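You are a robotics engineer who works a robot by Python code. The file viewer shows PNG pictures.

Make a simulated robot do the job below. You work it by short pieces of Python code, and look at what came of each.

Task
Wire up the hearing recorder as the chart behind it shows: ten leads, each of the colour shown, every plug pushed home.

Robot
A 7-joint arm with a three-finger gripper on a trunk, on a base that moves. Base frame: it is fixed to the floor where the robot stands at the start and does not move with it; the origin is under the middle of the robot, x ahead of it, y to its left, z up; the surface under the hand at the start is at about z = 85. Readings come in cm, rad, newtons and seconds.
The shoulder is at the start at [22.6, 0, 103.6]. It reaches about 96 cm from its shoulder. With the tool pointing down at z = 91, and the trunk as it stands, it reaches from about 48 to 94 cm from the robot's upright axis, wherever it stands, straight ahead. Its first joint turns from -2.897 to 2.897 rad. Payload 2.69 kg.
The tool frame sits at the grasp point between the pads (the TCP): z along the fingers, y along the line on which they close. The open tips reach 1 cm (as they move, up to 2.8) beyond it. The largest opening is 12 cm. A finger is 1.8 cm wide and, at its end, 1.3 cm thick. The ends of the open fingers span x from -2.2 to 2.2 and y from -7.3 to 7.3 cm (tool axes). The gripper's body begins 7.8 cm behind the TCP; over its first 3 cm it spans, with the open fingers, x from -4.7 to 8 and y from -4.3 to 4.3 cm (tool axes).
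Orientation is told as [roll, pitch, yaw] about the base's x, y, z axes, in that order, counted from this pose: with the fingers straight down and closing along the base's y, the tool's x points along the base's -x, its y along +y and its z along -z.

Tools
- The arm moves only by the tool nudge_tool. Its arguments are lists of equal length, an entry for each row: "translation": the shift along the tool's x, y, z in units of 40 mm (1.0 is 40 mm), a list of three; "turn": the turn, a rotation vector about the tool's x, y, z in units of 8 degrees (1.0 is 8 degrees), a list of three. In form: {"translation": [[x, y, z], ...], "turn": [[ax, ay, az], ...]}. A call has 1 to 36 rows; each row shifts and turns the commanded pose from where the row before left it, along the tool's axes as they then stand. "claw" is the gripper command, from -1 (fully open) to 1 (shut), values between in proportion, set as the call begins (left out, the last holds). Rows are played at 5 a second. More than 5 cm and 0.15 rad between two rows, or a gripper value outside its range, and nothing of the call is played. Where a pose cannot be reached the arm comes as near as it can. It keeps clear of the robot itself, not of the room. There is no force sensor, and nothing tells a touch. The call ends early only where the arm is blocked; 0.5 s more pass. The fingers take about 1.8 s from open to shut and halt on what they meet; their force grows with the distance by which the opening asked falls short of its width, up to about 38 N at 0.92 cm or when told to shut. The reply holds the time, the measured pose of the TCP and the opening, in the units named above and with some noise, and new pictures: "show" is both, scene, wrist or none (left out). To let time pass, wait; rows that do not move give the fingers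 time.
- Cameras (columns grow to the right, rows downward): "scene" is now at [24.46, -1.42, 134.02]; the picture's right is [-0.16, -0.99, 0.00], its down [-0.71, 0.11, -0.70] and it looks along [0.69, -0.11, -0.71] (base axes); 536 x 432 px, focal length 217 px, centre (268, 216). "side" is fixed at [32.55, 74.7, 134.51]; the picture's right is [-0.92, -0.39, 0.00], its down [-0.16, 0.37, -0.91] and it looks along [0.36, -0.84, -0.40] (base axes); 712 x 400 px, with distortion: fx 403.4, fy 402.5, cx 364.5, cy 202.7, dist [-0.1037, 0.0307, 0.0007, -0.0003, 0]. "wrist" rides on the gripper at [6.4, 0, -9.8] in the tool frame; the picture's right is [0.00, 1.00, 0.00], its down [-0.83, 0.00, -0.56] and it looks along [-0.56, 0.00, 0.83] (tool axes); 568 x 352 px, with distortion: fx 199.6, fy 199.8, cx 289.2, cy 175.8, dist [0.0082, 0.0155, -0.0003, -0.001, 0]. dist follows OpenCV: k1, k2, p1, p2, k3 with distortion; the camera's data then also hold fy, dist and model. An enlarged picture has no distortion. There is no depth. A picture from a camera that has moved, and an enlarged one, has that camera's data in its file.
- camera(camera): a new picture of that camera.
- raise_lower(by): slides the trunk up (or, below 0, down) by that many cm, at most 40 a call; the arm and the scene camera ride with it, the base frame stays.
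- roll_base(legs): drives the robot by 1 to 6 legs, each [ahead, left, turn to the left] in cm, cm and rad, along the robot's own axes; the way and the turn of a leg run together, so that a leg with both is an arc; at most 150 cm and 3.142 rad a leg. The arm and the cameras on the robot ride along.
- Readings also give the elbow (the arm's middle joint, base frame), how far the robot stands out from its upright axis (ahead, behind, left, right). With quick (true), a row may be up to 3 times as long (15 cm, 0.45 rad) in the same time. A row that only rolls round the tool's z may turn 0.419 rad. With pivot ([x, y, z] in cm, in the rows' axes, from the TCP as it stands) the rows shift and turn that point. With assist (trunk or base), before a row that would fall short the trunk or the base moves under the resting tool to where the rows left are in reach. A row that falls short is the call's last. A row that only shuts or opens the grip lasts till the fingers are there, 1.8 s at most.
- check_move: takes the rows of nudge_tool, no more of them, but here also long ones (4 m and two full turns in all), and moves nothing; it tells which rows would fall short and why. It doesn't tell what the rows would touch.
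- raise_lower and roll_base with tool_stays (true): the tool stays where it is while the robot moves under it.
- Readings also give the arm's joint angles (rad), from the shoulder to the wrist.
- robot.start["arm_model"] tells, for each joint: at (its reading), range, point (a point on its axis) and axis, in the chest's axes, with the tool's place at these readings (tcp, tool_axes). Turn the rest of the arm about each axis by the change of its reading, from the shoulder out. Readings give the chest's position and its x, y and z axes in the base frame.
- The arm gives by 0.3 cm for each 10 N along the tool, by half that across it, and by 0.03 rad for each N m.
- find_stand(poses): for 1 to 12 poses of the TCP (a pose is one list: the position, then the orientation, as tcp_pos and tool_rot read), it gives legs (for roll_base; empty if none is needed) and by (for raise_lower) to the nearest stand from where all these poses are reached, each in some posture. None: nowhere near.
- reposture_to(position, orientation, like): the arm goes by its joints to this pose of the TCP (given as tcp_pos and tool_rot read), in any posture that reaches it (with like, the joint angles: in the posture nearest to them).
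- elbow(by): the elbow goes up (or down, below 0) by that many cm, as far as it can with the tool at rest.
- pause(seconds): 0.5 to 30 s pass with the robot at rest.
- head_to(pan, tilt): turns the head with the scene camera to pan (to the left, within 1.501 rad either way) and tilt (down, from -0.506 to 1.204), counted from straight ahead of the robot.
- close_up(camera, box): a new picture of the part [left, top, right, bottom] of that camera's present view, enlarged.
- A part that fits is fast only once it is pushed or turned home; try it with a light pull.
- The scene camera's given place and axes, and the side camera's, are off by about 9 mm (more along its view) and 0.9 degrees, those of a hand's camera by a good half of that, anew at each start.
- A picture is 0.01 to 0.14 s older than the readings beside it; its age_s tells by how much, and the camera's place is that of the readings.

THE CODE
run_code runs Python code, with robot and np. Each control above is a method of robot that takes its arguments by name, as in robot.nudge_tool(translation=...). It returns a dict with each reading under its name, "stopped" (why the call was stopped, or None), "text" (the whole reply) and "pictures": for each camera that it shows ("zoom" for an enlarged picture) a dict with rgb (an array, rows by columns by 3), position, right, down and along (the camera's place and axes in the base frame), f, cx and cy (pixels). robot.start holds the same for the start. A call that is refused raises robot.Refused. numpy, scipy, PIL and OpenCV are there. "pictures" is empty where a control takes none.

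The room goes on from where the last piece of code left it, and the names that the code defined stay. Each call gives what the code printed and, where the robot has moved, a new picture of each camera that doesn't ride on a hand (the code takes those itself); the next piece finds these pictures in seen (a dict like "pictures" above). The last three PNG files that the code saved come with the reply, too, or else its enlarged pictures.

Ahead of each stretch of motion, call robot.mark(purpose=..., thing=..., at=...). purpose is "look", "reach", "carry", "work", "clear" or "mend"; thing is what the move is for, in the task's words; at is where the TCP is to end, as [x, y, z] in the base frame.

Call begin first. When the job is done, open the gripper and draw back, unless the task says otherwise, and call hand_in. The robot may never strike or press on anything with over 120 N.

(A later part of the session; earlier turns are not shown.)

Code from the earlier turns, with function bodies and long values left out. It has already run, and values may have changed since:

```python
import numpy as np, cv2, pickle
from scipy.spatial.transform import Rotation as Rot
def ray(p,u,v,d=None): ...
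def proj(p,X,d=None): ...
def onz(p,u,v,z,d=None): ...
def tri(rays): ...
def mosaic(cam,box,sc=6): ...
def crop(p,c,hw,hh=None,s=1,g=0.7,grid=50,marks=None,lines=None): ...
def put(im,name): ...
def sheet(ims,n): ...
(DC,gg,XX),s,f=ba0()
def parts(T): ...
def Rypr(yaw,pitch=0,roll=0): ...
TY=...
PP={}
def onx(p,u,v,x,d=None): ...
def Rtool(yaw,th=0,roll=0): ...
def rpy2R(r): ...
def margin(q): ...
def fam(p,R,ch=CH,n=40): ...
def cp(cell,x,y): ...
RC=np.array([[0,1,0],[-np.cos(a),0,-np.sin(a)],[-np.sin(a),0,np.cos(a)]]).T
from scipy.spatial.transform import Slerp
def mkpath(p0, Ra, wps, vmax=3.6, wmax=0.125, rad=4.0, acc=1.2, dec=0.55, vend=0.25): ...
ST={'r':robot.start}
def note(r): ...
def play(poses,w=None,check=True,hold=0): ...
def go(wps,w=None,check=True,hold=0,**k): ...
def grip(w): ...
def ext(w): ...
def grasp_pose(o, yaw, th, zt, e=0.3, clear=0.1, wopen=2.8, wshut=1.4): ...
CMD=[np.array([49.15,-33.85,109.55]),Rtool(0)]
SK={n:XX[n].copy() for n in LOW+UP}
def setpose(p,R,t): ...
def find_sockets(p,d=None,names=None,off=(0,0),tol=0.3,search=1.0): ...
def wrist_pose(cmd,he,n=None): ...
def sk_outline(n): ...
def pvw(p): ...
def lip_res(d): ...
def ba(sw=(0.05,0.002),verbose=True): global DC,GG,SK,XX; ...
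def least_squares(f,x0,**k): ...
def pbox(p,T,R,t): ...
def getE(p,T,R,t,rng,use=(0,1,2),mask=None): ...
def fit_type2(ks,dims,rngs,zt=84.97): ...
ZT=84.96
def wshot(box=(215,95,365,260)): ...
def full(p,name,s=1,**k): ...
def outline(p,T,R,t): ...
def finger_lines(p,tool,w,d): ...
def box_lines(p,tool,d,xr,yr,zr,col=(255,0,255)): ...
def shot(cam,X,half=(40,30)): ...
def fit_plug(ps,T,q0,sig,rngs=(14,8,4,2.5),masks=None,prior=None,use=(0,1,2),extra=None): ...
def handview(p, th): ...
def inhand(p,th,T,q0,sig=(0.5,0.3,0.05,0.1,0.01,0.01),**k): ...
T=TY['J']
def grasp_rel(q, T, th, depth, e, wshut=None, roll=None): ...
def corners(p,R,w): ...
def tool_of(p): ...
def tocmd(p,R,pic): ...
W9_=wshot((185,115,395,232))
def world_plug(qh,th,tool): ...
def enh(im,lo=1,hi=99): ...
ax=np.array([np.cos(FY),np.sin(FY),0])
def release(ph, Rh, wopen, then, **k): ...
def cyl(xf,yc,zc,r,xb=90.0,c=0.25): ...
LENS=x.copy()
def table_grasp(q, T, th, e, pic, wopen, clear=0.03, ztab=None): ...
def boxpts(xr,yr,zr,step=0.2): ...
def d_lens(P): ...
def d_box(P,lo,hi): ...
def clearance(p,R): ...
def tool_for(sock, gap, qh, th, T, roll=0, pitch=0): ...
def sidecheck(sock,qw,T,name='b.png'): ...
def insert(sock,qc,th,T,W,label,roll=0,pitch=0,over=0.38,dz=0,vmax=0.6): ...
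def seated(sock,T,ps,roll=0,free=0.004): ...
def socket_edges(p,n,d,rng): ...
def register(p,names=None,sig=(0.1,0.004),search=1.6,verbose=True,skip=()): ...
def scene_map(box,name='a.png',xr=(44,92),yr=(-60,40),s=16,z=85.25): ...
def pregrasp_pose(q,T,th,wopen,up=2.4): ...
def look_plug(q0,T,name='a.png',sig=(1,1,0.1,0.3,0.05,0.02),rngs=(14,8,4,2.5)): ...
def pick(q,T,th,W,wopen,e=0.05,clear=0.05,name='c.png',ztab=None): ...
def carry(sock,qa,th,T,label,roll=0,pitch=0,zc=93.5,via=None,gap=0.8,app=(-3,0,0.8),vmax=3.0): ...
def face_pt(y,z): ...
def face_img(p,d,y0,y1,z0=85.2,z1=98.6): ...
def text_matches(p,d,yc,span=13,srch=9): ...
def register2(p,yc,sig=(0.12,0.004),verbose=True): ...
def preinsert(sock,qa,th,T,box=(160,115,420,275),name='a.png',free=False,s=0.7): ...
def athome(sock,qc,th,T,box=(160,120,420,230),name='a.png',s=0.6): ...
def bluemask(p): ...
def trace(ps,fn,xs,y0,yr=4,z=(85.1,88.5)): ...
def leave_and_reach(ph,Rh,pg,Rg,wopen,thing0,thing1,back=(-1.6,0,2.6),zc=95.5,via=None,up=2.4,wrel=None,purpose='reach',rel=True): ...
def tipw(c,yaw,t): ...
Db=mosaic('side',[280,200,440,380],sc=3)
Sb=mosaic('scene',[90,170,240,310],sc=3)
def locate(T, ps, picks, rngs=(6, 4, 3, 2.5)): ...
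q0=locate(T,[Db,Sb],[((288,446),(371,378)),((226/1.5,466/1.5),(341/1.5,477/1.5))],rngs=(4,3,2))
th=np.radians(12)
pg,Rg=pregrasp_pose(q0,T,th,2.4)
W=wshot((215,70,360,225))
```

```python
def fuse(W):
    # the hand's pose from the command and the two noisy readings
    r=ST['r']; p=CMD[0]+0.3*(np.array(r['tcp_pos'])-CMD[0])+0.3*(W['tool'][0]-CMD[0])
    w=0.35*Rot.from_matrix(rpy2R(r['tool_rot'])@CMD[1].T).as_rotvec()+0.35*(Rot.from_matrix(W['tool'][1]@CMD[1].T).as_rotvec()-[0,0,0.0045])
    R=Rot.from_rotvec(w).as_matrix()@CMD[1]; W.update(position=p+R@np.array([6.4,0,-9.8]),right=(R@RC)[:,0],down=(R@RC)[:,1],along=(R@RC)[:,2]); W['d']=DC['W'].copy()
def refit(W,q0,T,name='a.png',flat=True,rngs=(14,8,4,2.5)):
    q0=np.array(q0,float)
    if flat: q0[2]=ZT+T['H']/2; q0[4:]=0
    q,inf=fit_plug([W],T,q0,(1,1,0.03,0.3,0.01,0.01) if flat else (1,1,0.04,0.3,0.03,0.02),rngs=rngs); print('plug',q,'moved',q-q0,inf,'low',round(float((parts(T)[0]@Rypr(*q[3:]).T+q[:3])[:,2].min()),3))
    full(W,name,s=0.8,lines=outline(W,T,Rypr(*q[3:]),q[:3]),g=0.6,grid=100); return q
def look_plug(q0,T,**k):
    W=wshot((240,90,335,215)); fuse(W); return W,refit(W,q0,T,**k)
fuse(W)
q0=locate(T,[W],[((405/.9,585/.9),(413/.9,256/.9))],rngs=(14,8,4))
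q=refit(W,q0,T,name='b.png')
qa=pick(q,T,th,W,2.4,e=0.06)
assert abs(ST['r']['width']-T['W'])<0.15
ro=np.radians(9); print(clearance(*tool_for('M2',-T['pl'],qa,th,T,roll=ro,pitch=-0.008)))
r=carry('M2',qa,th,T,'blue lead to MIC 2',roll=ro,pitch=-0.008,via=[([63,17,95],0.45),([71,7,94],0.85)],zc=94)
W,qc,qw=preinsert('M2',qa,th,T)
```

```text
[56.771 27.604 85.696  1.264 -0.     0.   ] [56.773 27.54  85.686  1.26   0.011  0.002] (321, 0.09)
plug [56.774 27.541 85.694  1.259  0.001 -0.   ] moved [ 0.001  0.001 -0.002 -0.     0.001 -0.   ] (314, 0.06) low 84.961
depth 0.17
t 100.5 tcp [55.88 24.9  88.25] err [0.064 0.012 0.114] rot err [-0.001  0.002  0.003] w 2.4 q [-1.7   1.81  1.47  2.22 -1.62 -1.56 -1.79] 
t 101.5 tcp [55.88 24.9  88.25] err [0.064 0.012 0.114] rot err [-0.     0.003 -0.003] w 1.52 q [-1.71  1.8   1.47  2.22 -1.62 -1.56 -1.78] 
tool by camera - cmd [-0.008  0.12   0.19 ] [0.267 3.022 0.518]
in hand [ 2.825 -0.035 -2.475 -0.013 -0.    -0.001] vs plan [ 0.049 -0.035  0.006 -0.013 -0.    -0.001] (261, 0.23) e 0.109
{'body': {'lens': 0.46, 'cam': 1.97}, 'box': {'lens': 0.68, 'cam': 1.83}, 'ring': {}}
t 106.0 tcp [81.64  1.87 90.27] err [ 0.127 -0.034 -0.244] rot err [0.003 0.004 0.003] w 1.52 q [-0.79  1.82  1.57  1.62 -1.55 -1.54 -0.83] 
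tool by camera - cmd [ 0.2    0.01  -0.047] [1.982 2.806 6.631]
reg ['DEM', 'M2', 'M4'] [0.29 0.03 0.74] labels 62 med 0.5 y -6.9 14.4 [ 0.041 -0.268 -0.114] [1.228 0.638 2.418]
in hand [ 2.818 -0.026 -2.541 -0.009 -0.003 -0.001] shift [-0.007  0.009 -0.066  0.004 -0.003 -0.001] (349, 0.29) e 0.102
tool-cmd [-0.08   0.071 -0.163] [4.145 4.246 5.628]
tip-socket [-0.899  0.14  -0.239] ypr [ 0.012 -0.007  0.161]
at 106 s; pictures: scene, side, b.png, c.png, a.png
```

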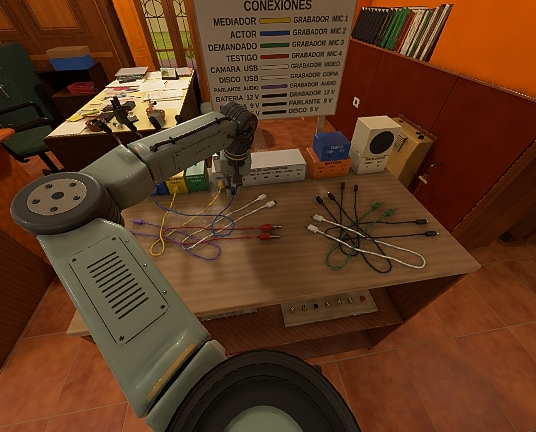

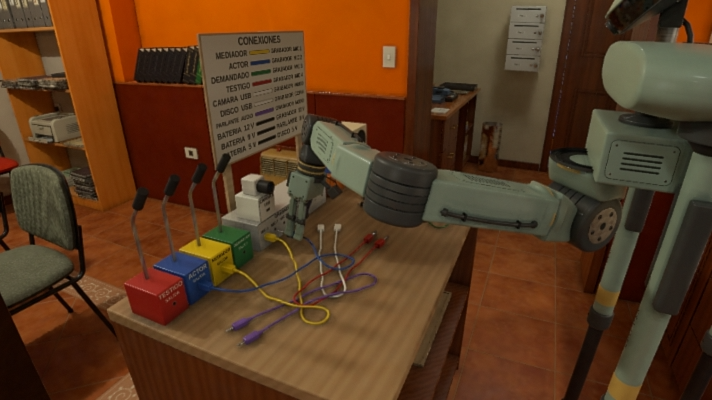

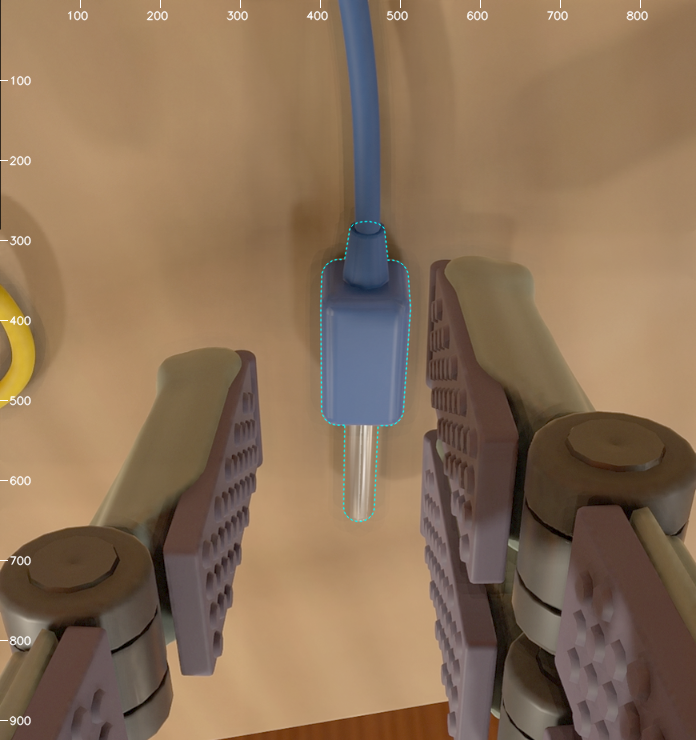

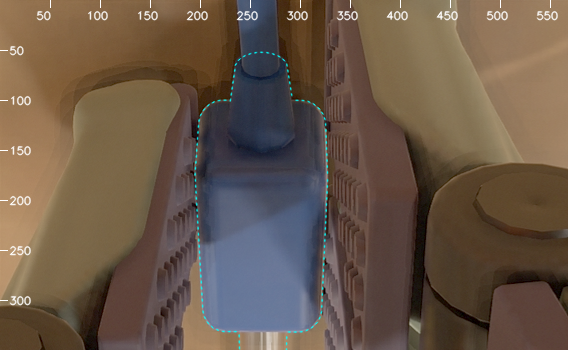

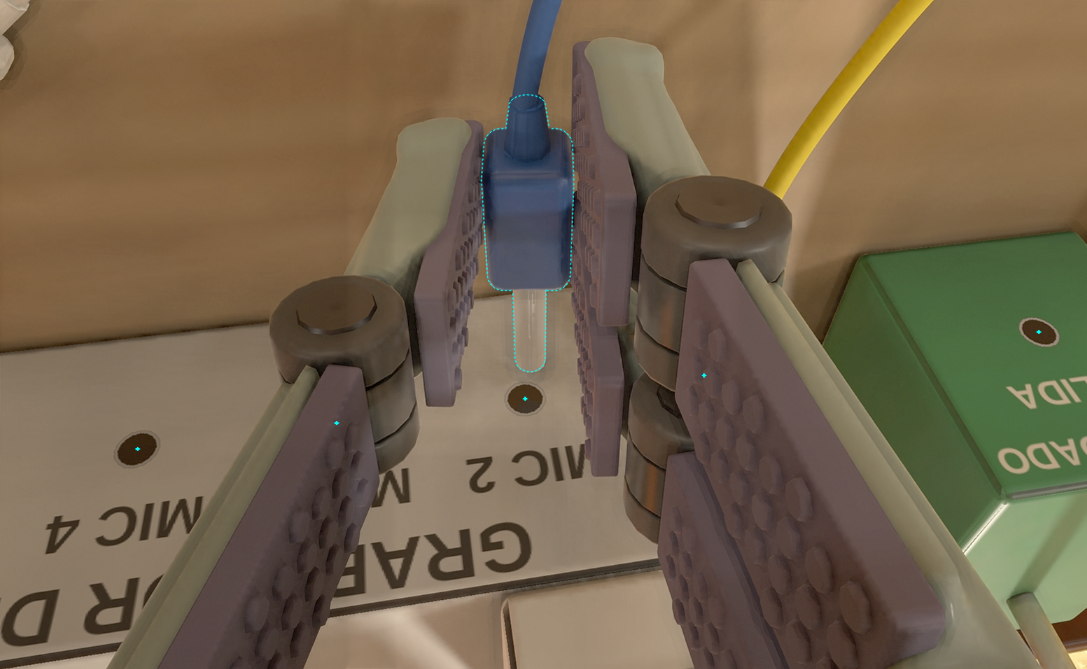

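```python
def sidecheck(sock,qw,T,name='b.png',hw=(50,36),s=6):
    D=shot('side',SK[sock]+[-2,0,0],(50,30)); register(D,sig=(0.01,0.0003),verbose=False)
    c=proj(D,SK[sock]+[-1.1,0,0],D['d']); b=enh(crop(D,c,*hw,s=s,g=0.8,grid=0)); a=crop(D,c,*hw,s=s,g=0.55,grid=0,lines=outline(D,T,Rypr(*qw[3:]),qw[:3]))
    put(sheet([a,b],2),name); return D
D=sidecheck('M2',qw,T)
```

```text
at 106 s; pictures: b.png
```

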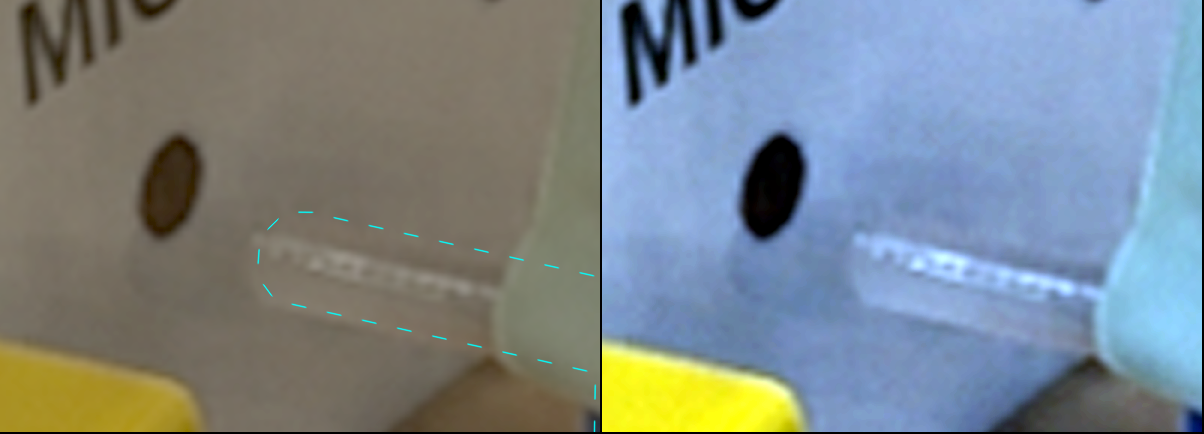

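```python
ph,Rh=insert('M2',qc,th,T,W,'push the blue plug home in MIC 2',roll=ro,pitch=-0.008,over=0.38,dz=0.02)
Wh,qd,qw=athome('M2',qc,th,T)
```

```text
t 108.1 tcp [85.25  1.86 90.76] err [-0.478  0.027  0.029] rot err [0.001 0.025 0.004] w 1.52 q [-0.7   1.79  1.57  1.43 -1.54 -1.56 -0.72] 
tool by camera - cmd [-0.355  0.034  0.11 ] [-1.991 20.967  6.563]
reg ['M4'] [0.23] labels 29 med 0.53 y -5.7 2.1 [-0.09  -0.259 -0.05 ] [-5.279  8.028 -0.74 ]
shift in hand [ 0.011 -0.003 -0.012  0.003  0.    -0.   ] (247, 0.46)
tool-cmd [-0.529  0.051  0.007] [ 3.122 14.826 11.949]
face-socket [-0.087 -0.005  0.084] [0.012 0.002 0.156] {'body': {'lens': 0.39, 'cam': 1.97}, 'box': {'lens': 0.7, 'cam': 2.0}}
M2 gap 0.012 [-0.012 -0.003  0.001  0.002 -0.    -0.001] (248, 0.45)
at 108 s; pictures: scene, side, a.png
```

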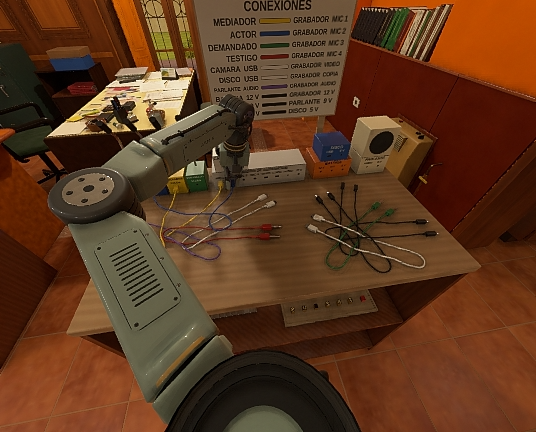

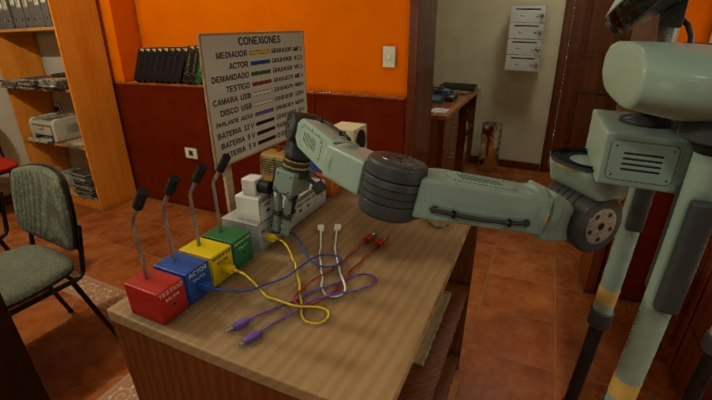

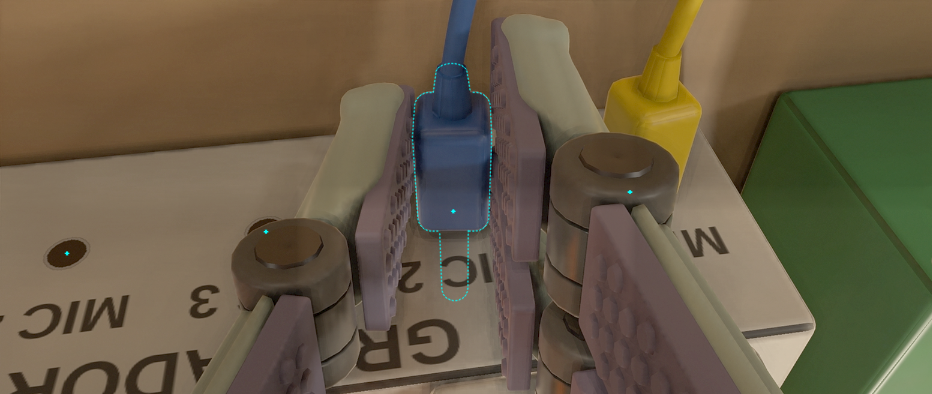

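```python
pv=pvw(W9_); dW=DC['W']
for nm,uv,x in (('knuckle c',(880,294),2.3),('knuckle l',(775,310),2.2),('knuckle r',(983,318),2.2),('dist pad top in',(714,279),2.2),('dist pad top out',(760,279),2.2),('prox pad low in',(838,376),2.2),('prox pad low out',(893,371),2.2),('prox link out',(960,405),2.2),
                ('th knuckle c',(333,443),1.0),('th knuckle in',(437,465),0.9),('th pad top',(488,420),0.9),('th prox',(366,524),0.9)):
    print(nm,onx(pv,*uv,x,dW))
pv=pvw(W)
for nm,uv,x in (('prox pad low',(692/.7,264/.7),2.2),('prox pad high',(918/.7,632/.7),2.2)): print(nm,onx(pv,*uv,x,dW))
```

```text
knuckle c [ 2.3    2.02  -2.403]
knuckle l [ 2.2    1.284 -2.448]
knuckle r [ 2.2    2.718 -2.569]
dist pad top in [ 2.2    0.881 -2.005]
dist pad top out [ 2.2    1.219 -2.008]
prox pad low in [ 2.2    1.606 -3.274]
prox pad low out [ 2.2    1.972 -3.219]
prox link out [ 2.2    2.319 -3.6  ]
th knuckle c [ 1.    -2.017 -2.4  ]
th knuckle in [ 0.9   -1.21  -2.549]
th pad top [ 0.9   -0.877 -1.978]
th prox [ 0.9   -1.629 -3.217]
prox pad low [ 2.2    1.623 -3.287]
prox pad high [ 2.2    2.345 -6.941]
at 108 s; pictures: none, as the robot has not moved
```

```python
def finger_pts(w):
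    dy=w/2-0.755; prof=[]
    prof+=[(0.755+0.05,z) for z in np.arange(-2.0,2.7,0.1)]+[(y,-2.0) for y in np.arange(0.82,1.25,0.05)]
    prof+=[(2.02+0.76*np.cos(a),-2.4+0.76*np.sin(a)) for a in np.linspace(0,2*np.pi,60)]
    prof+=[(1.55+0.2*t,-3.27-t) for t in np.arange(0,3.7,0.08)]+[(2.05,z) for z in np.arange(-2,2.7,0.3)]
    prof=np.array(prof)+[dy,0]; o={}
    for nm,xs,s in (('front',np.arange(-2.25,-0.3,0.1),1),('thumb',np.arange(-0.95,1,0.1),-1)):
        o[nm]=np.array([[x,s*y,z] for x in xs for y,z in prof])
    return o
def d_lens2(P,c=0.25):
    a=np.hypot(P[:,1]-LENS[1],P[:,2]-LENS[2])-LENS[3]+c; b=LENS[0]-P[:,0]+c
    return np.where((a<0)&(b<0),np.maximum(a,b),np.hypot(np.maximum(a,0),np.maximum(b,0)))-c
TW=TY['W']; FP=finger_pts(1.73)
print(SK['CAM'],LENS)
for t in (0,2,3,4,6,9):
    t_=np.radians(t); depth=0.5-0.06-2.2*np.sin(t_); x=ext(1.7); qh=np.array([x*np.sin(t_)+2.2*np.cos(t_)+0.05,0,-x*np.cos(t_)+depth,0,0,0]); s='lean %d:'%t
    for ph_ in (0,-1,-2,-3,-4):
        p,R=tool_for('CAM',-TW['pl'],qh,t_,TW,roll=np.radians(ph_)); s+='  roll %d '%ph_+'/'.join('%.2f'%d_lens2(P@R.T+p).min() for P in FP.values())
    print(s)
```

```text
[88.093  4.31  94.316] [ 86.61    4.31  100.108   1.585]
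lean 0:  roll 0 0.05/0.06  roll -1 0.14/-0.02  roll -2 0.23/-0.11  roll -3 0.32/-0.18  roll -4 0.40/-0.19
lean 2:  roll 0 -0.01/0.11  roll -1 0.08/0.05  roll -2 0.16/0.01  roll -3 0.23/-0.00  roll -4 0.29/-0.01
lean 3:  roll 0 -0.04/0.17  roll -1 0.05/0.12  roll -2 0.11/0.10  roll -3 0.17/0.09  roll -4 0.24/0.07
lean 4:  roll 0 -0.07/0.22  roll -1 -0.01/0.19  roll -2 0.05/0.17  roll -3 0.12/0.15  roll -4 0.19/0.14
lean 6:  roll 0 -0.18/0.33  roll -1 -0.12/0.31  roll -2 -0.05/0.30  roll -3 0.03/0.30  roll -4 0.10/0.29
lean 9:  roll 0 -0.33/0.54  roll -1 -0.25/0.53  roll -2 -0.18/0.52  roll -3 -0.10/0.51  roll -4 -0.02/0.50
at 108 s; pictures: none, as the robot has not moved
```

```python
def sideseat(sock,T,roll=0,name='b.png'):
    D=shot('side',SK[sock]+[-2,0,0],(50,30)); register(D,sig=(0.01,0.0003),verbose=False); qs=seated(sock,T,[D],roll=roll)
    put(crop(D,proj(D,SK[sock]+[-1.5,0,0],D['d']),70,45,s=3.5,lines=outline(D,T,Rypr(*qs[3:]),qs[:3]),g=0.6,grid=0),name); return qs
Tp,rop=T,ro
T=TY['W']; th=np.radians(3.5)
pg,Rg=pregrasp_pose(PP['W1'],T,th,2.7)
r=leave_and_reach(ph,Rh,pg,Rg,2.7,'blue plug in MIC 2','white lead, first plug',back=(-2.4,-0.4,2.4),zc=93.5,wrel=2.3)
W,q=look_plug(PP['W1'],T)
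sideseat('M2',Tp,rop)
```

```text
t 109.6 tcp [82.69  1.08 93.05] err [ 0.009  0.147 -0.033] rot err [ 0.004 -0.     0.002] w 2.34 q [-0.75  1.83  1.53  1.55 -1.57 -1.57 -0.78] 
t 112.7 tcp [80.16 -6.33 90.26] err [ 0.018  0.022 -0.045] rot err [0.003 0.005 0.001] w 2.68 q [-0.66  1.71  1.47  1.48 -1.72 -1.63  0.23] 
tool by camera - cmd [0.123 0.062 0.001] [2.119 3.383 5.616]
plug [81.366 -8.582 85.474 -1.071 -0.001  0.   ] moved [ 0.047 -0.112  0.007 -0.007 -0.001  0.   ] (290, 0.09) low 84.965
M2 gap -0.016 [ 0.016 -0.002  0.002 -0.     0.     0.01 ] (72, 0.09)
at 113 s; pictures: scene, side, a.png, b.png
```

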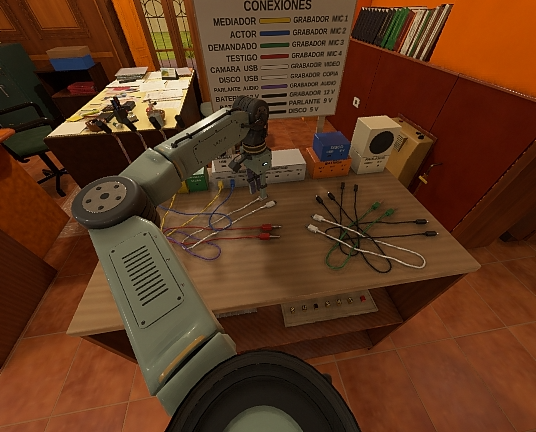

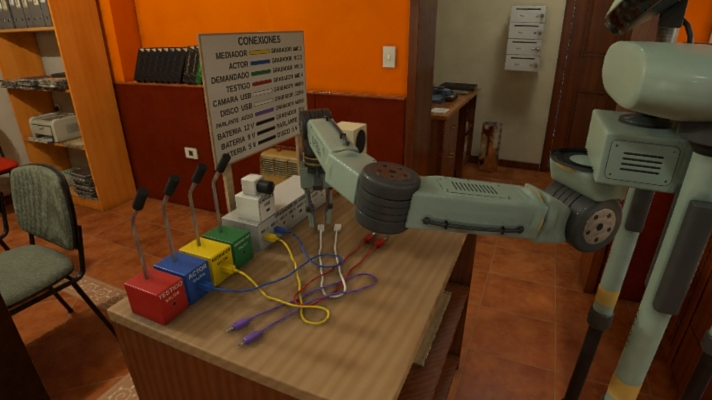

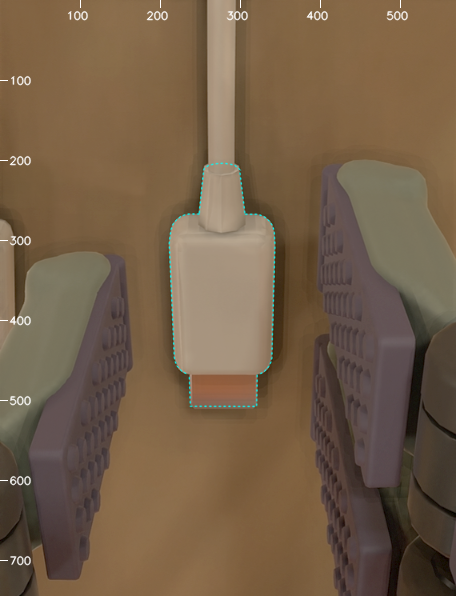

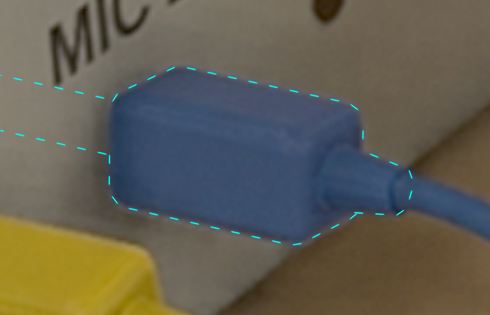

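```python
qa=pick(q,T,th,W,2.7,e=0.07,clear=0.05)
assert abs(ST['r']['width']-T['W'])<0.15
ro=np.radians(-2.3)
def lensgap(p,R,w=1.73): return {k:round(float(d_lens2(P@R.T+p).min()),2) for k,P in finger_pts(w).items()}
print(lensgap(*tool_for('CAM',-T['pl'],qa,th,T,roll=ro)),lensgap(*tool_for('CAM',0.9,qa,th,T,roll=ro)))
r=carry('CAM',qa,th,T,'white lead to CAMARA USB',roll=ro,via=[([78.5,-2.5,95.5],0.5)],gap=0.9,app=(-2.5,0,0.3),vmax=2.4)
W,qc,qw=preinsert('CAM',qa,th,T,box=(160,115,420,260),s=0.8)
D=sidecheck('CAM',qw,T)
```

```text
depth 0.26
t 113.7 tcp [80.1  -6.45 87.98] err [-0.056  0.02   0.035] rot err [ 0.007 -0.001 -0.   ] w 2.68 q [-0.66  1.68  1.49  1.5  -1.68 -1.6   0.22] 
t 114.7 tcp [80.11 -6.46 87.97] err [-0.046  0.01   0.025] rot err [-0.003  0.     0.   ] w 1.72 q [-0.66  1.7   1.5   1.49 -1.71 -1.58  0.23] 
tool by camera - cmd [ 0.228  0.098 -0.013] [-3.536 -0.579  6.453]
in hand [ 2.277 -0.031 -2.481 -0.008 -0.     0.   ] vs plan [-0.156 -0.031 -0.021 -0.008 -0.     0.   ] (271, 0.27) e -0.086
{'front': 0.08, 'thumb': -0.03} {'front': 0.39, 'thumb': 1.58}
t 118.3 tcp [84.12  4.48 96.93] err [-0.073  0.07   0.135] rot err [-0.001 -0.003 -0.004] w 1.72 q [-0.74  1.83  1.46  1.24 -1.78 -1.68 -0.55] 
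tool by camera - cmd [ 0.06   0.234 -0.042] [ 0.468 -2.949  2.786]
reg ['DEM', 'M3', 'M4', 'CAM'] [0.61 0.52 0.8  1.58] labels 117 med 0.39 y -7.5 15.7 [-0.063 -0.111 -0.107] [-2.34   0.352  1.59 ]
in hand [ 2.281 -0.048 -2.486 -0.016 -0.    -0.   ] shift [ 0.004 -0.017 -0.005 -0.008  0.    -0.   ] (320, 0.18) e -0.082
tool-cmd [-0.071  0.175 -0.005] [ 1.733 -5.318  1.83 ]
tip-socket [-0.954  0.16   0.007] ypr [-0.003 -0.005 -0.038]
at 118 s; pictures: scene, side, c.png, a.png, b.png
```

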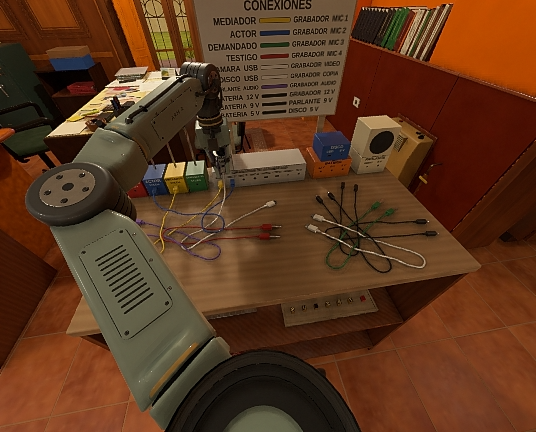

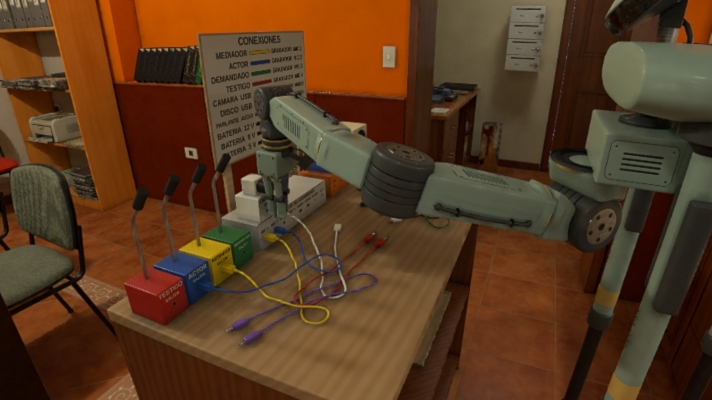

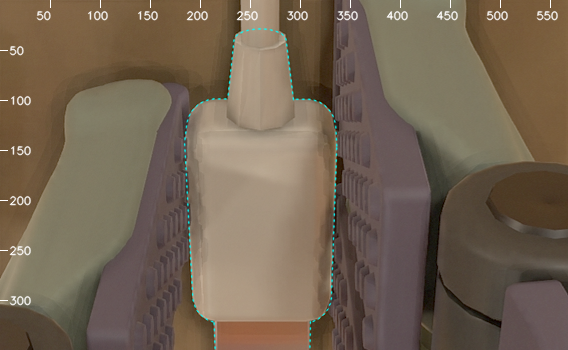

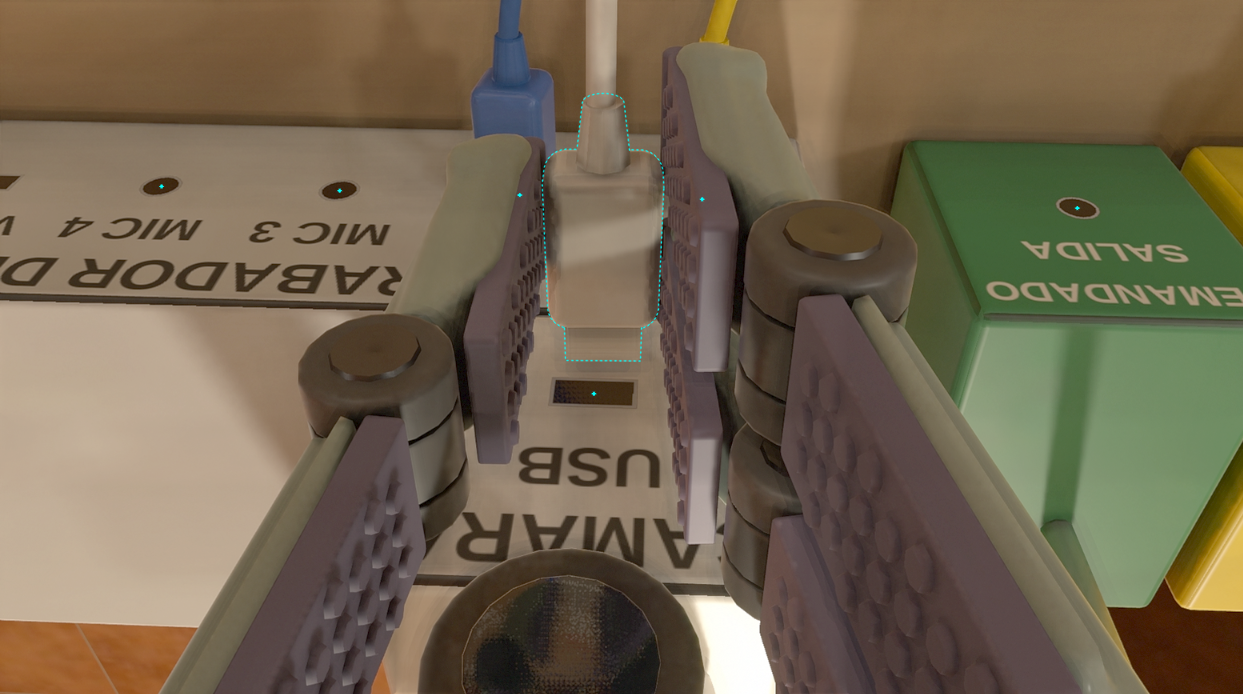

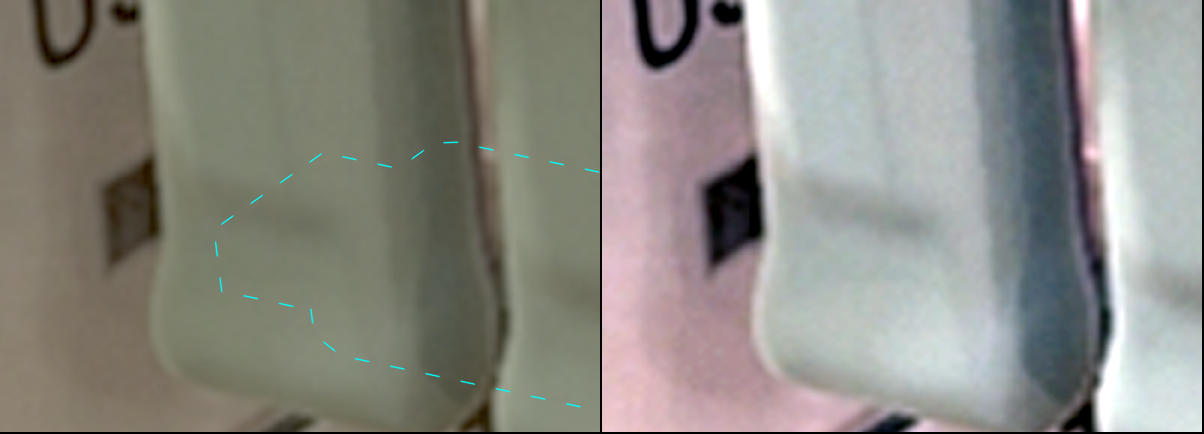

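```python
def resid_target(W,sock):
    if sock in W.get('socks',{}):
        X=onx(W,*W['socks'][sock],SK[sock][0],W['d']); return X-SK[sock]
    return np.zeros(3)
dt=resid_target(W,'CAM'); print(dt)
ro=np.radians(-2.0)
def aim(sock,gap,qc,th,T,W,roll=0,pitch=0,off=0):
    p,R=tocmd(*tool_for(sock,gap,qc,th,T,roll=roll,pitch=pitch),W); return p+off,R
off=dt*0.7
pe,Re=aim('CAM',0.25,qc,th,T,W,ro,0,off); p3,R3=aim('CAM',-0.3,qc,th,T,W,ro,0,off); ph,Rh=aim('CAM',-T['pl'],qc,th,T,W,ro,0,off)
robot.mark(purpose='work',thing='push the white plug home in CAMARA USB',at=ph.tolist())
play(mkpath(CMD[0],CMD[1],[(pe,Re),(p3,R3)],vmax=0.3,rad=0.1,acc=0.1,dec=0.1,vend=0.12))
def midcheck(sock,qc,th,T,name='a.png',box=(160,115,420,260)):
    W=wshot(box); register2(W,SK[sock][1],sig=(0.2,0.006))
    qd,inf,hv=inhand(W,th,T,qc,sig=(0.5,0.3,0.02,0.1,0.005,0.01),use=(0,2)); print('shift in hand',qd-qc,inf)
    tl=tool_of(W); print('tool-cmd',tl[0]-CMD[0],Rot.from_matrix(tl[1]@CMD[1].T).as_rotvec()*1000)
    qw=world_plug(qd,th,tl); tip=qw[:3]+Rypr(*qw[3:])[:,0]*T['pl']; print('tip-socket',tip-SK[sock],qw[3:])
    c=proj(W,qw[:3],W['d']); put(crop(W,c,230,190,s=1.5,g=0.6,grid=0,lines=outline(W,T,Rypr(*qw[3:]),qw[:3])),name); return W,qd,qw
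W2,qd,qw=midcheck('CAM',qc,th,T); print(lensgap(*tool_of(W2)))
```

```text
[ 0.    -0.009 -0.028]
t 119.6 tcp [85.35  4.27 96.82] err [-0.109  0.051  0.035] rot err [ 0.002  0.006 -0.   ] w 1.72 q [-0.68  1.84  1.5   1.16 -1.8  -1.68 -0.52] 
tool by camera - cmd [-0.142  0.084  0.092] [2.667 5.155 6.262]
reg ['DEM', 'M3', 'M4'] [0.49 0.33 0.34] labels 100 med 0.39 y -6.9 15.7 [ 0.06  -0.247 -0.04 ] [-7.995 -1.122  0.736]
shift in hand [ 0.002  0.001  0.001 -0.    -0.     0.   ] (253, 0.29)
tool-cmd [-0.292  0.125  0.033] [ 2.346 -2.887  5.287]
tip-socket [ 0.076 -0.042  0.012] [ 0.006  0.002 -0.034]
{'front': 0.02, 'thumb': 0.6}
at 120 s; pictures: scene, side, a.png
```

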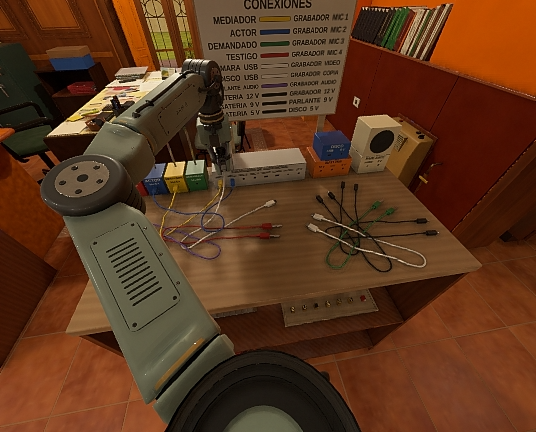

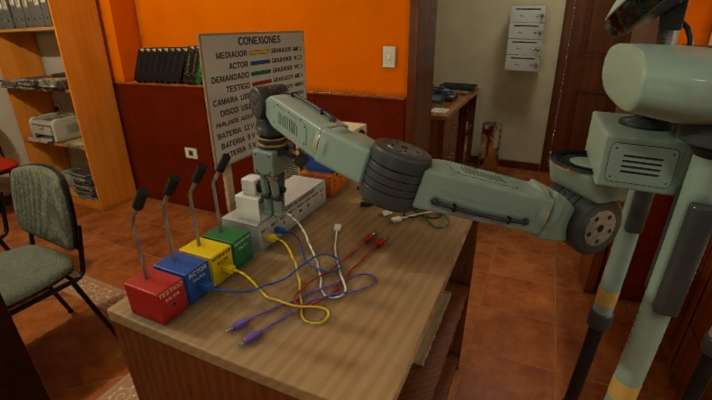

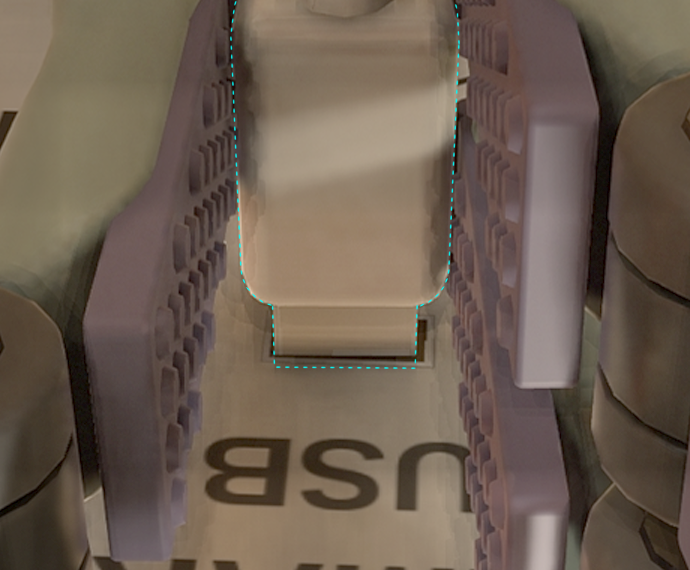

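```python
off=off+[0,0.05,0]; ph=ph+[0,0.05,0]
p4=p3+[0,0.05,0]
play([(p4+ax*0.05,Rh),(p4+ax*0.15,Rh),(p4+ax*0.25,Rh)])
W2,qd,qw=midcheck('CAM',qc,th,T); print(lensgap(*tool_of(W2)))
```

```text
t 120.4 tcp [85.53  4.36 96.82] err [-0.179  0.09   0.035] rot err [ 0.     0.011 -0.   ] w 1.72 q [-0.68  1.84  1.5   1.14 -1.8  -1.69 -0.52] 
tool by camera - cmd [-0.136  0.082  0.089] [-0.852  8.689  3.666]
reg ['DEM', 'M3', 'M4'] [0.47 0.31 0.36] labels 102 med 0.39 y -6.9 15.7 [ 0.003 -0.337 -0.129] [-7.719  1.757  2.025]
shift in hand [ 0.002  0.002  0.     0.    -0.    -0.   ] (252, 0.27)
tool-cmd [-0.413  0.097  0.046] [1.888 0.996 3.381]
tip-socket [ 0.195 -0.025  0.013] [ 0.005  0.006 -0.035]
{'front': 0.03, 'thumb': 0.46}
at 120 s; pictures: scene, side, a.png
```

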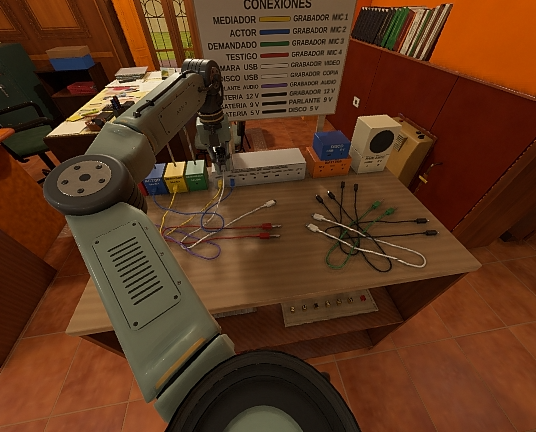

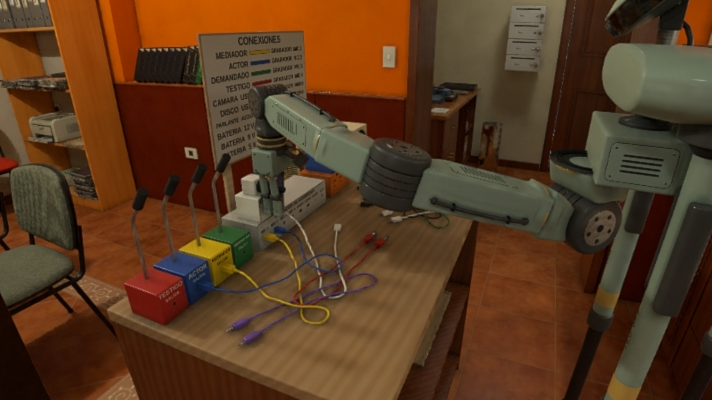

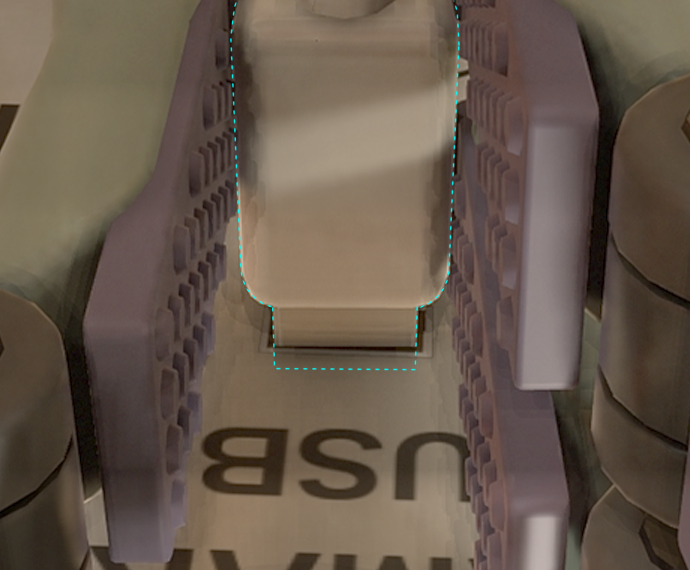

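```python
ro=np.radians(-0.6)
rows=[aim('CAM',g,qc,th,T,W,np.radians(a),0,off) for g,a in ((-0.55,-1.3),(-0.6,-0.6),(-0.7,-0.6))]
play(rows)
W2,qd,qw=midcheck('CAM',qc,th,T); print(lensgap(*tool_of(W2)))
```

```text
t 121.1 tcp [85.57  4.31 96.82] err [-0.29   0.101  0.033] rot err [ 0.001  0.012 -0.001] w 1.72 q [-0.67  1.85  1.51  1.14 -1.79 -1.7  -0.52] 
tool by camera - cmd [-0.272  0.149  0.136] [-0.138 11.3    5.155]
reg ['DEM', 'M3', 'M4'] [0.48 0.29 0.32] labels 101 med 0.38 y -6.9 15.7 [-0.031 -0.276 -0.055] [-5.652 -1.055  0.323]
shift in hand [ 0.     0.001  0.002 -0.    -0.     0.   ] (253, 0.22)
tool-cmd [-0.474  0.1    0.058] [-0.701  5.628  4.338]
tip-socket [ 0.27  -0.028  0.012] [ 0.005  0.011 -0.013]
{'front': -0.06, 'thumb': 0.38}
at 121 s; pictures: scene, side, a.png
```

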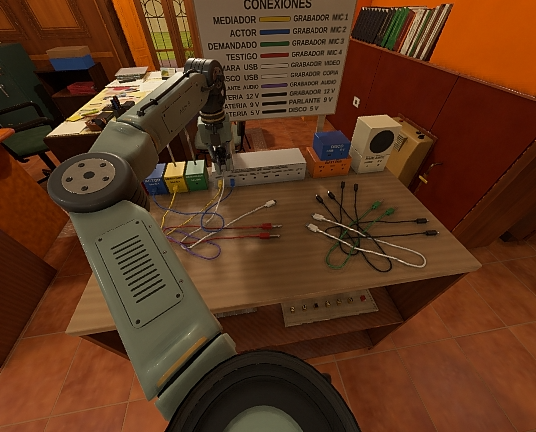

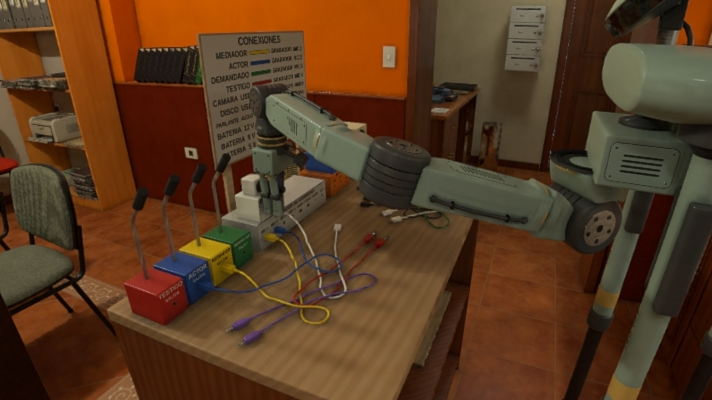

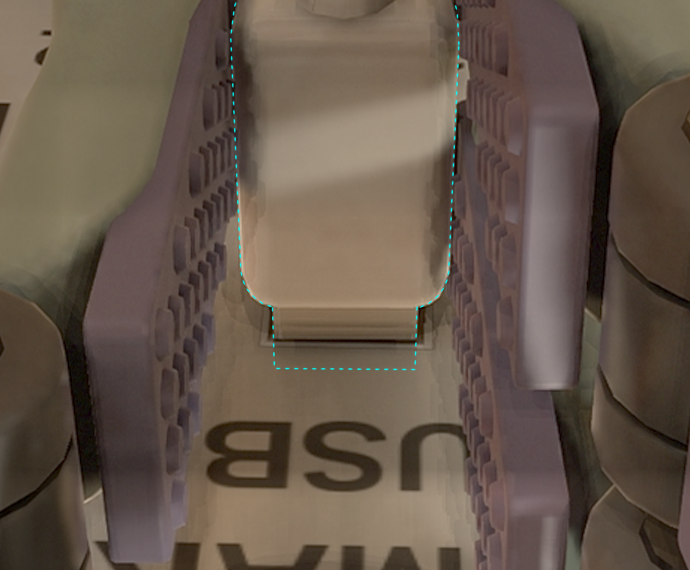

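```python
pit=-0.012
rows=[aim('CAM',g,qc,th,T,W,ro,pit*k,off) for g,k in ((-0.78,0.5),(-0.88,1),(-0.98,1))]
play(rows)
W2,qd,qw=midcheck('CAM',qc,th,T); print(lensgap(*tool_of(W2)))
```

```text
t 122.1 tcp [85.86  4.34 96.89] err [-0.25  0.13  0.14] rot err [ 0.001  0.014 -0.001] w 1.72 q [-0.66  1.85  1.51  1.14 -1.78 -1.69 -0.52] 
tool by camera - cmd [-0.197  0.233  0.209] [ 3.261 12.131  4.001]
reg ['DEM', 'M3', 'M4'] [0.54 0.27 0.31] labels 98 med 0.39 y -6.3 15.7 [-0.146 -0.369  0.001] [-8.846  2.484  1.236]
shift in hand [ 0.012  0.    -0.001 -0.     0.     0.001] (252, 0.21)
tool-cmd [-0.407  0.11   0.052] [6.123 3.334 4.62 ]
tip-socket [0.635 0.001 0.01 ] [ 0.005 -0.003 -0.005]
{'front': -0.06, 'thumb': 0.12}
at 122 s; pictures: scene, side, a.png
```

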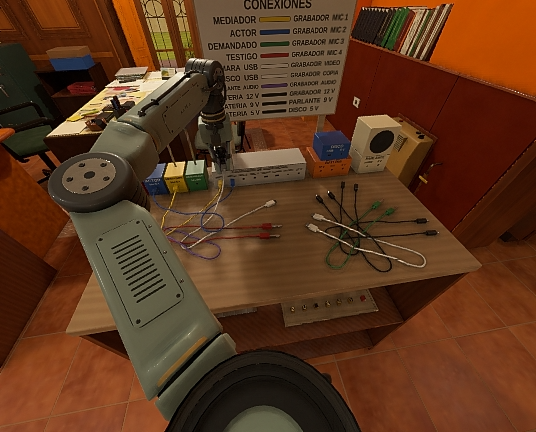

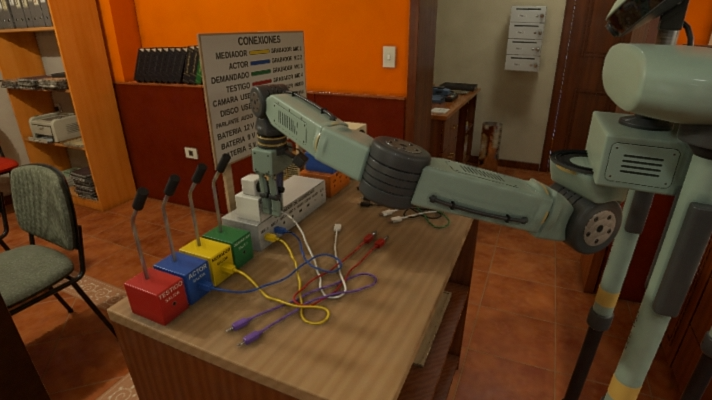

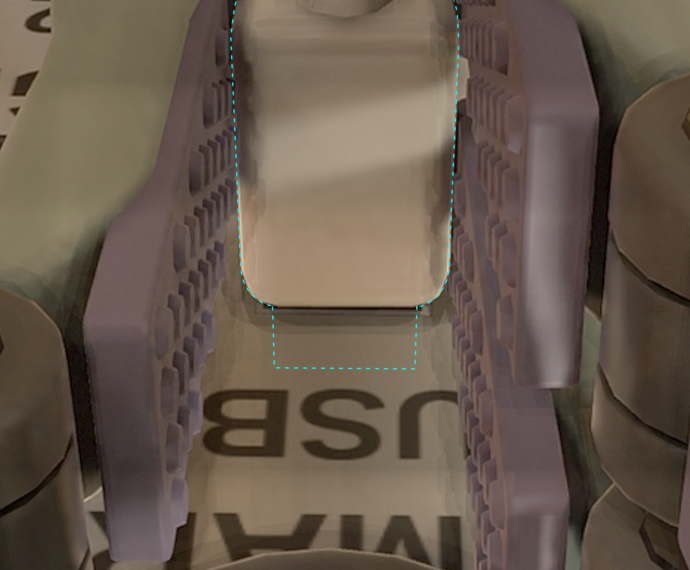

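```python
A=lambda g,pt=0:aim('CAM',g,qc,th,T,W,ro,pt,off)
play([A(-0.62)]*3+[A(-0.48),A(-0.36)],w=2.15)
play([A(-0.36)]*3+[A(-0.55,-0.005),A(-0.75,-0.01),A(-0.92,-0.014),A(-1.05,-0.016)],w=0.3)
q1=qc+[0.2,0,0,0,0,0]
Wh,qd,qw=athome('CAM',q1,th,T,box=(160,115,420,260))
c=proj(Wh,qw[:3],Wh['d']); put(crop(Wh,c,200,170,s=1.5,g=0.6,grid=0,lines=outline(Wh,T,Rypr(*qw[3:]),qw[:3])),'a.png'); print(lensgap(*tool_of(Wh)))
```

```text
t 123.3 tcp [85.63  4.36 96.75] err [ 0.11   0.152 -0.037] rot err [0.006 0.002 0.004] w 2.14 q [-0.67  1.84  1.5   1.16 -1.78 -1.69 -0.53] 
t 125.6 tcp [85.78  4.29 96.84] err [-0.39   0.08   0.102] rot err [0.002 0.017 0.   ] w 1.74 q [-0.67  1.84  1.5   1.14 -1.77 -1.69 -0.52] 
tool by camera - cmd [-0.42   0.133  0.047] [ 2.568 15.32   4.891]
reg ['DEM', 'M3', 'M4'] [0.51 0.31 0.3 ] labels 99 med 0.39 y -6.9 15.7 [-0.046 -0.282 -0.082] [-11.228   1.98    0.762]
shift in hand [ 0.044 -0.005  0.002 -0.001  0.    -0.   ] (248, 0.22)
tool-cmd [-0.59   0.105  0.024] [4.783 4.134 5.618]
face-socket [ 0.029 -0.008 -0.021] [ 0.005 -0.006 -0.008] {}
CAM gap -0.004 [ 0.004 -0.007  0.002  0.001  0.     0.016] (248, 0.27)
{'front': -0.03, 'thumb': 0.25}
at 126 s; pictures: scene, side, a.png
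```

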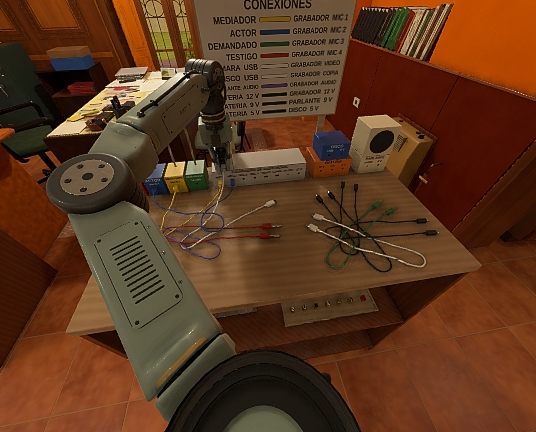

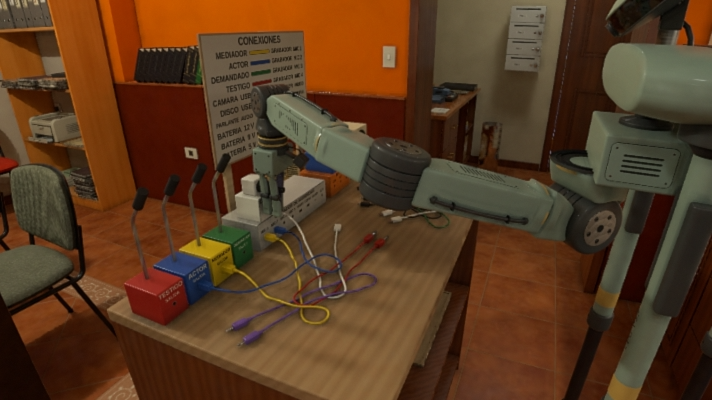

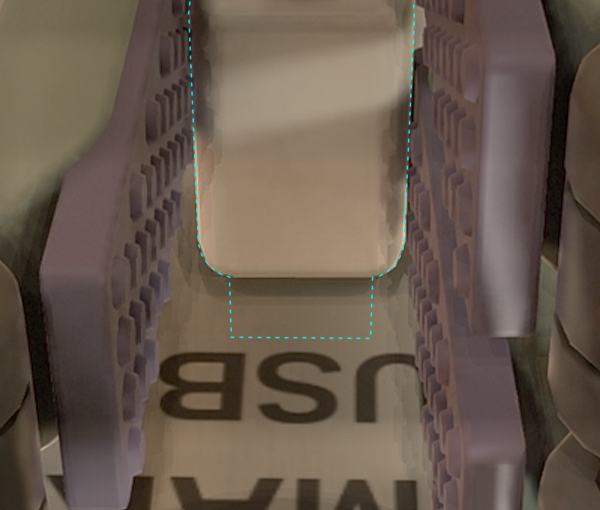

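```python
def pick(q,T,th,W,wopen,e=0.05,clear=0.05,name='c.png',ztab=None,tol=0.045):
    low=(parts(T)[0]@Rypr(q[3],q[4],0).T+q[:3])[:,2].min()
    pg,Rg,qh=table_grasp(q,T,th,e,W,wopen,clear=clear,ztab=low if ztab is None else ztab)
    play(mkpath(CMD[0],CMD[1],[(pg,Rg)],vmax=1.2,dec=0.35,vend=0.15))
    E=lambda qa:float(qa[0]-(ext(T['W'])*np.sin(th)+2.2*np.cos(th)))
    for k in range(2):
        W2=wshot((243,130,337,188)); qa,inf,hv=inhand(W2,th,T,qh,sig=(0.5,0.3,0.035,0.1,0.006,0.01)); print('open: vs plan',qa-qh,inf,'e',round(E(qa),3))
        if abs(E(qa)-e)<tol: break
        f=CMD[1]@Rtool(0,th).T; play([(CMD[0]+f@np.array([E(qa)-e,qa[1]+0.025,0]),CMD[1])])
    r=grip(0.2)
    W2=wshot((243,130,337,188)); qa,inf,hv=inhand(W2,th,T,qa,sig=(0.5,0.3,0.03,0.1,0.006,0.01))
    print('in hand',qa,'vs plan',qa-qh,inf,'e',round(E(qa),3))
    full(W2,name,s=0.8,lines=outline(hv,T,Rypr(*qa[3:]),qa[:3]),g=0.6,grid=0); return qa
Tp=T; pn,Rn=A(-0.55)
th=np.radians(5)
pg,Rg=pregrasp_pose(PP['W2'],T,th,2.7)
rows=[(pn,Rn)]*3+mkpath(pn,Rn,[(pn+[-2.2,0,0.6],Rn),(pn+[-3.6,-1,2.6],Rn)],vmax=1.6,rad=1.2,acc=0.5,vend=1.0)
robot.mark(purpose='clear',thing='white plug in CAMARA USB',at=rows[-1][0].tolist()); play(rows,w=2.5)
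robot.mark(purpose='reach',thing='white lead, second plug',at=pg.tolist()); mid=Slerp([0,1],Rot.from_matrix([Rn,Rg]))
go([(np.array([79.5,-2,99]),mid(0.4).as_matrix()),(pg+[0,0.3,5.5],mid(0.95).as_matrix()),(pg+[0,0,2.0],Rg)],w=2.7,vmax=2.8,rad=3,acc=1.2,dec=0.45)
W,q=look_plug(PP['W2'],T)
sideseat('CAM',Tp)
```

```text
t 127.5 tcp [82.12  3.22 99.34] err [ 0.01   0.011 -0.047] rot err [ 0.001 -0.001 -0.002] w 2.53 q [-0.75  1.88  1.45  1.31 -1.82 -1.71 -0.62] 
t 130.9 tcp [76.44 -8.15 89.86] err [ 0.079  0.208 -0.095] rot err [0.004 0.004 0.003] w 2.71 q [-0.7   1.7   1.44  1.63 -1.73 -1.61  0.24] 
tool by camera - cmd [ 0.221  0.152 -0.086] [5.703 4.37  8.255]
plug [ 77.3   -10.733  85.469  -1.197  -0.001   0.001] moved [ 0.021 -0.064  0.002 -0.004 -0.001  0.001] (291, 0.07) low 84.959
CAM gap -0.04 [ 0.04   0.002 -0.003 -0.    -0.    -0.024] (64, 0.1)
at 131 s; pictures: scene, side, a.png, b.png
```

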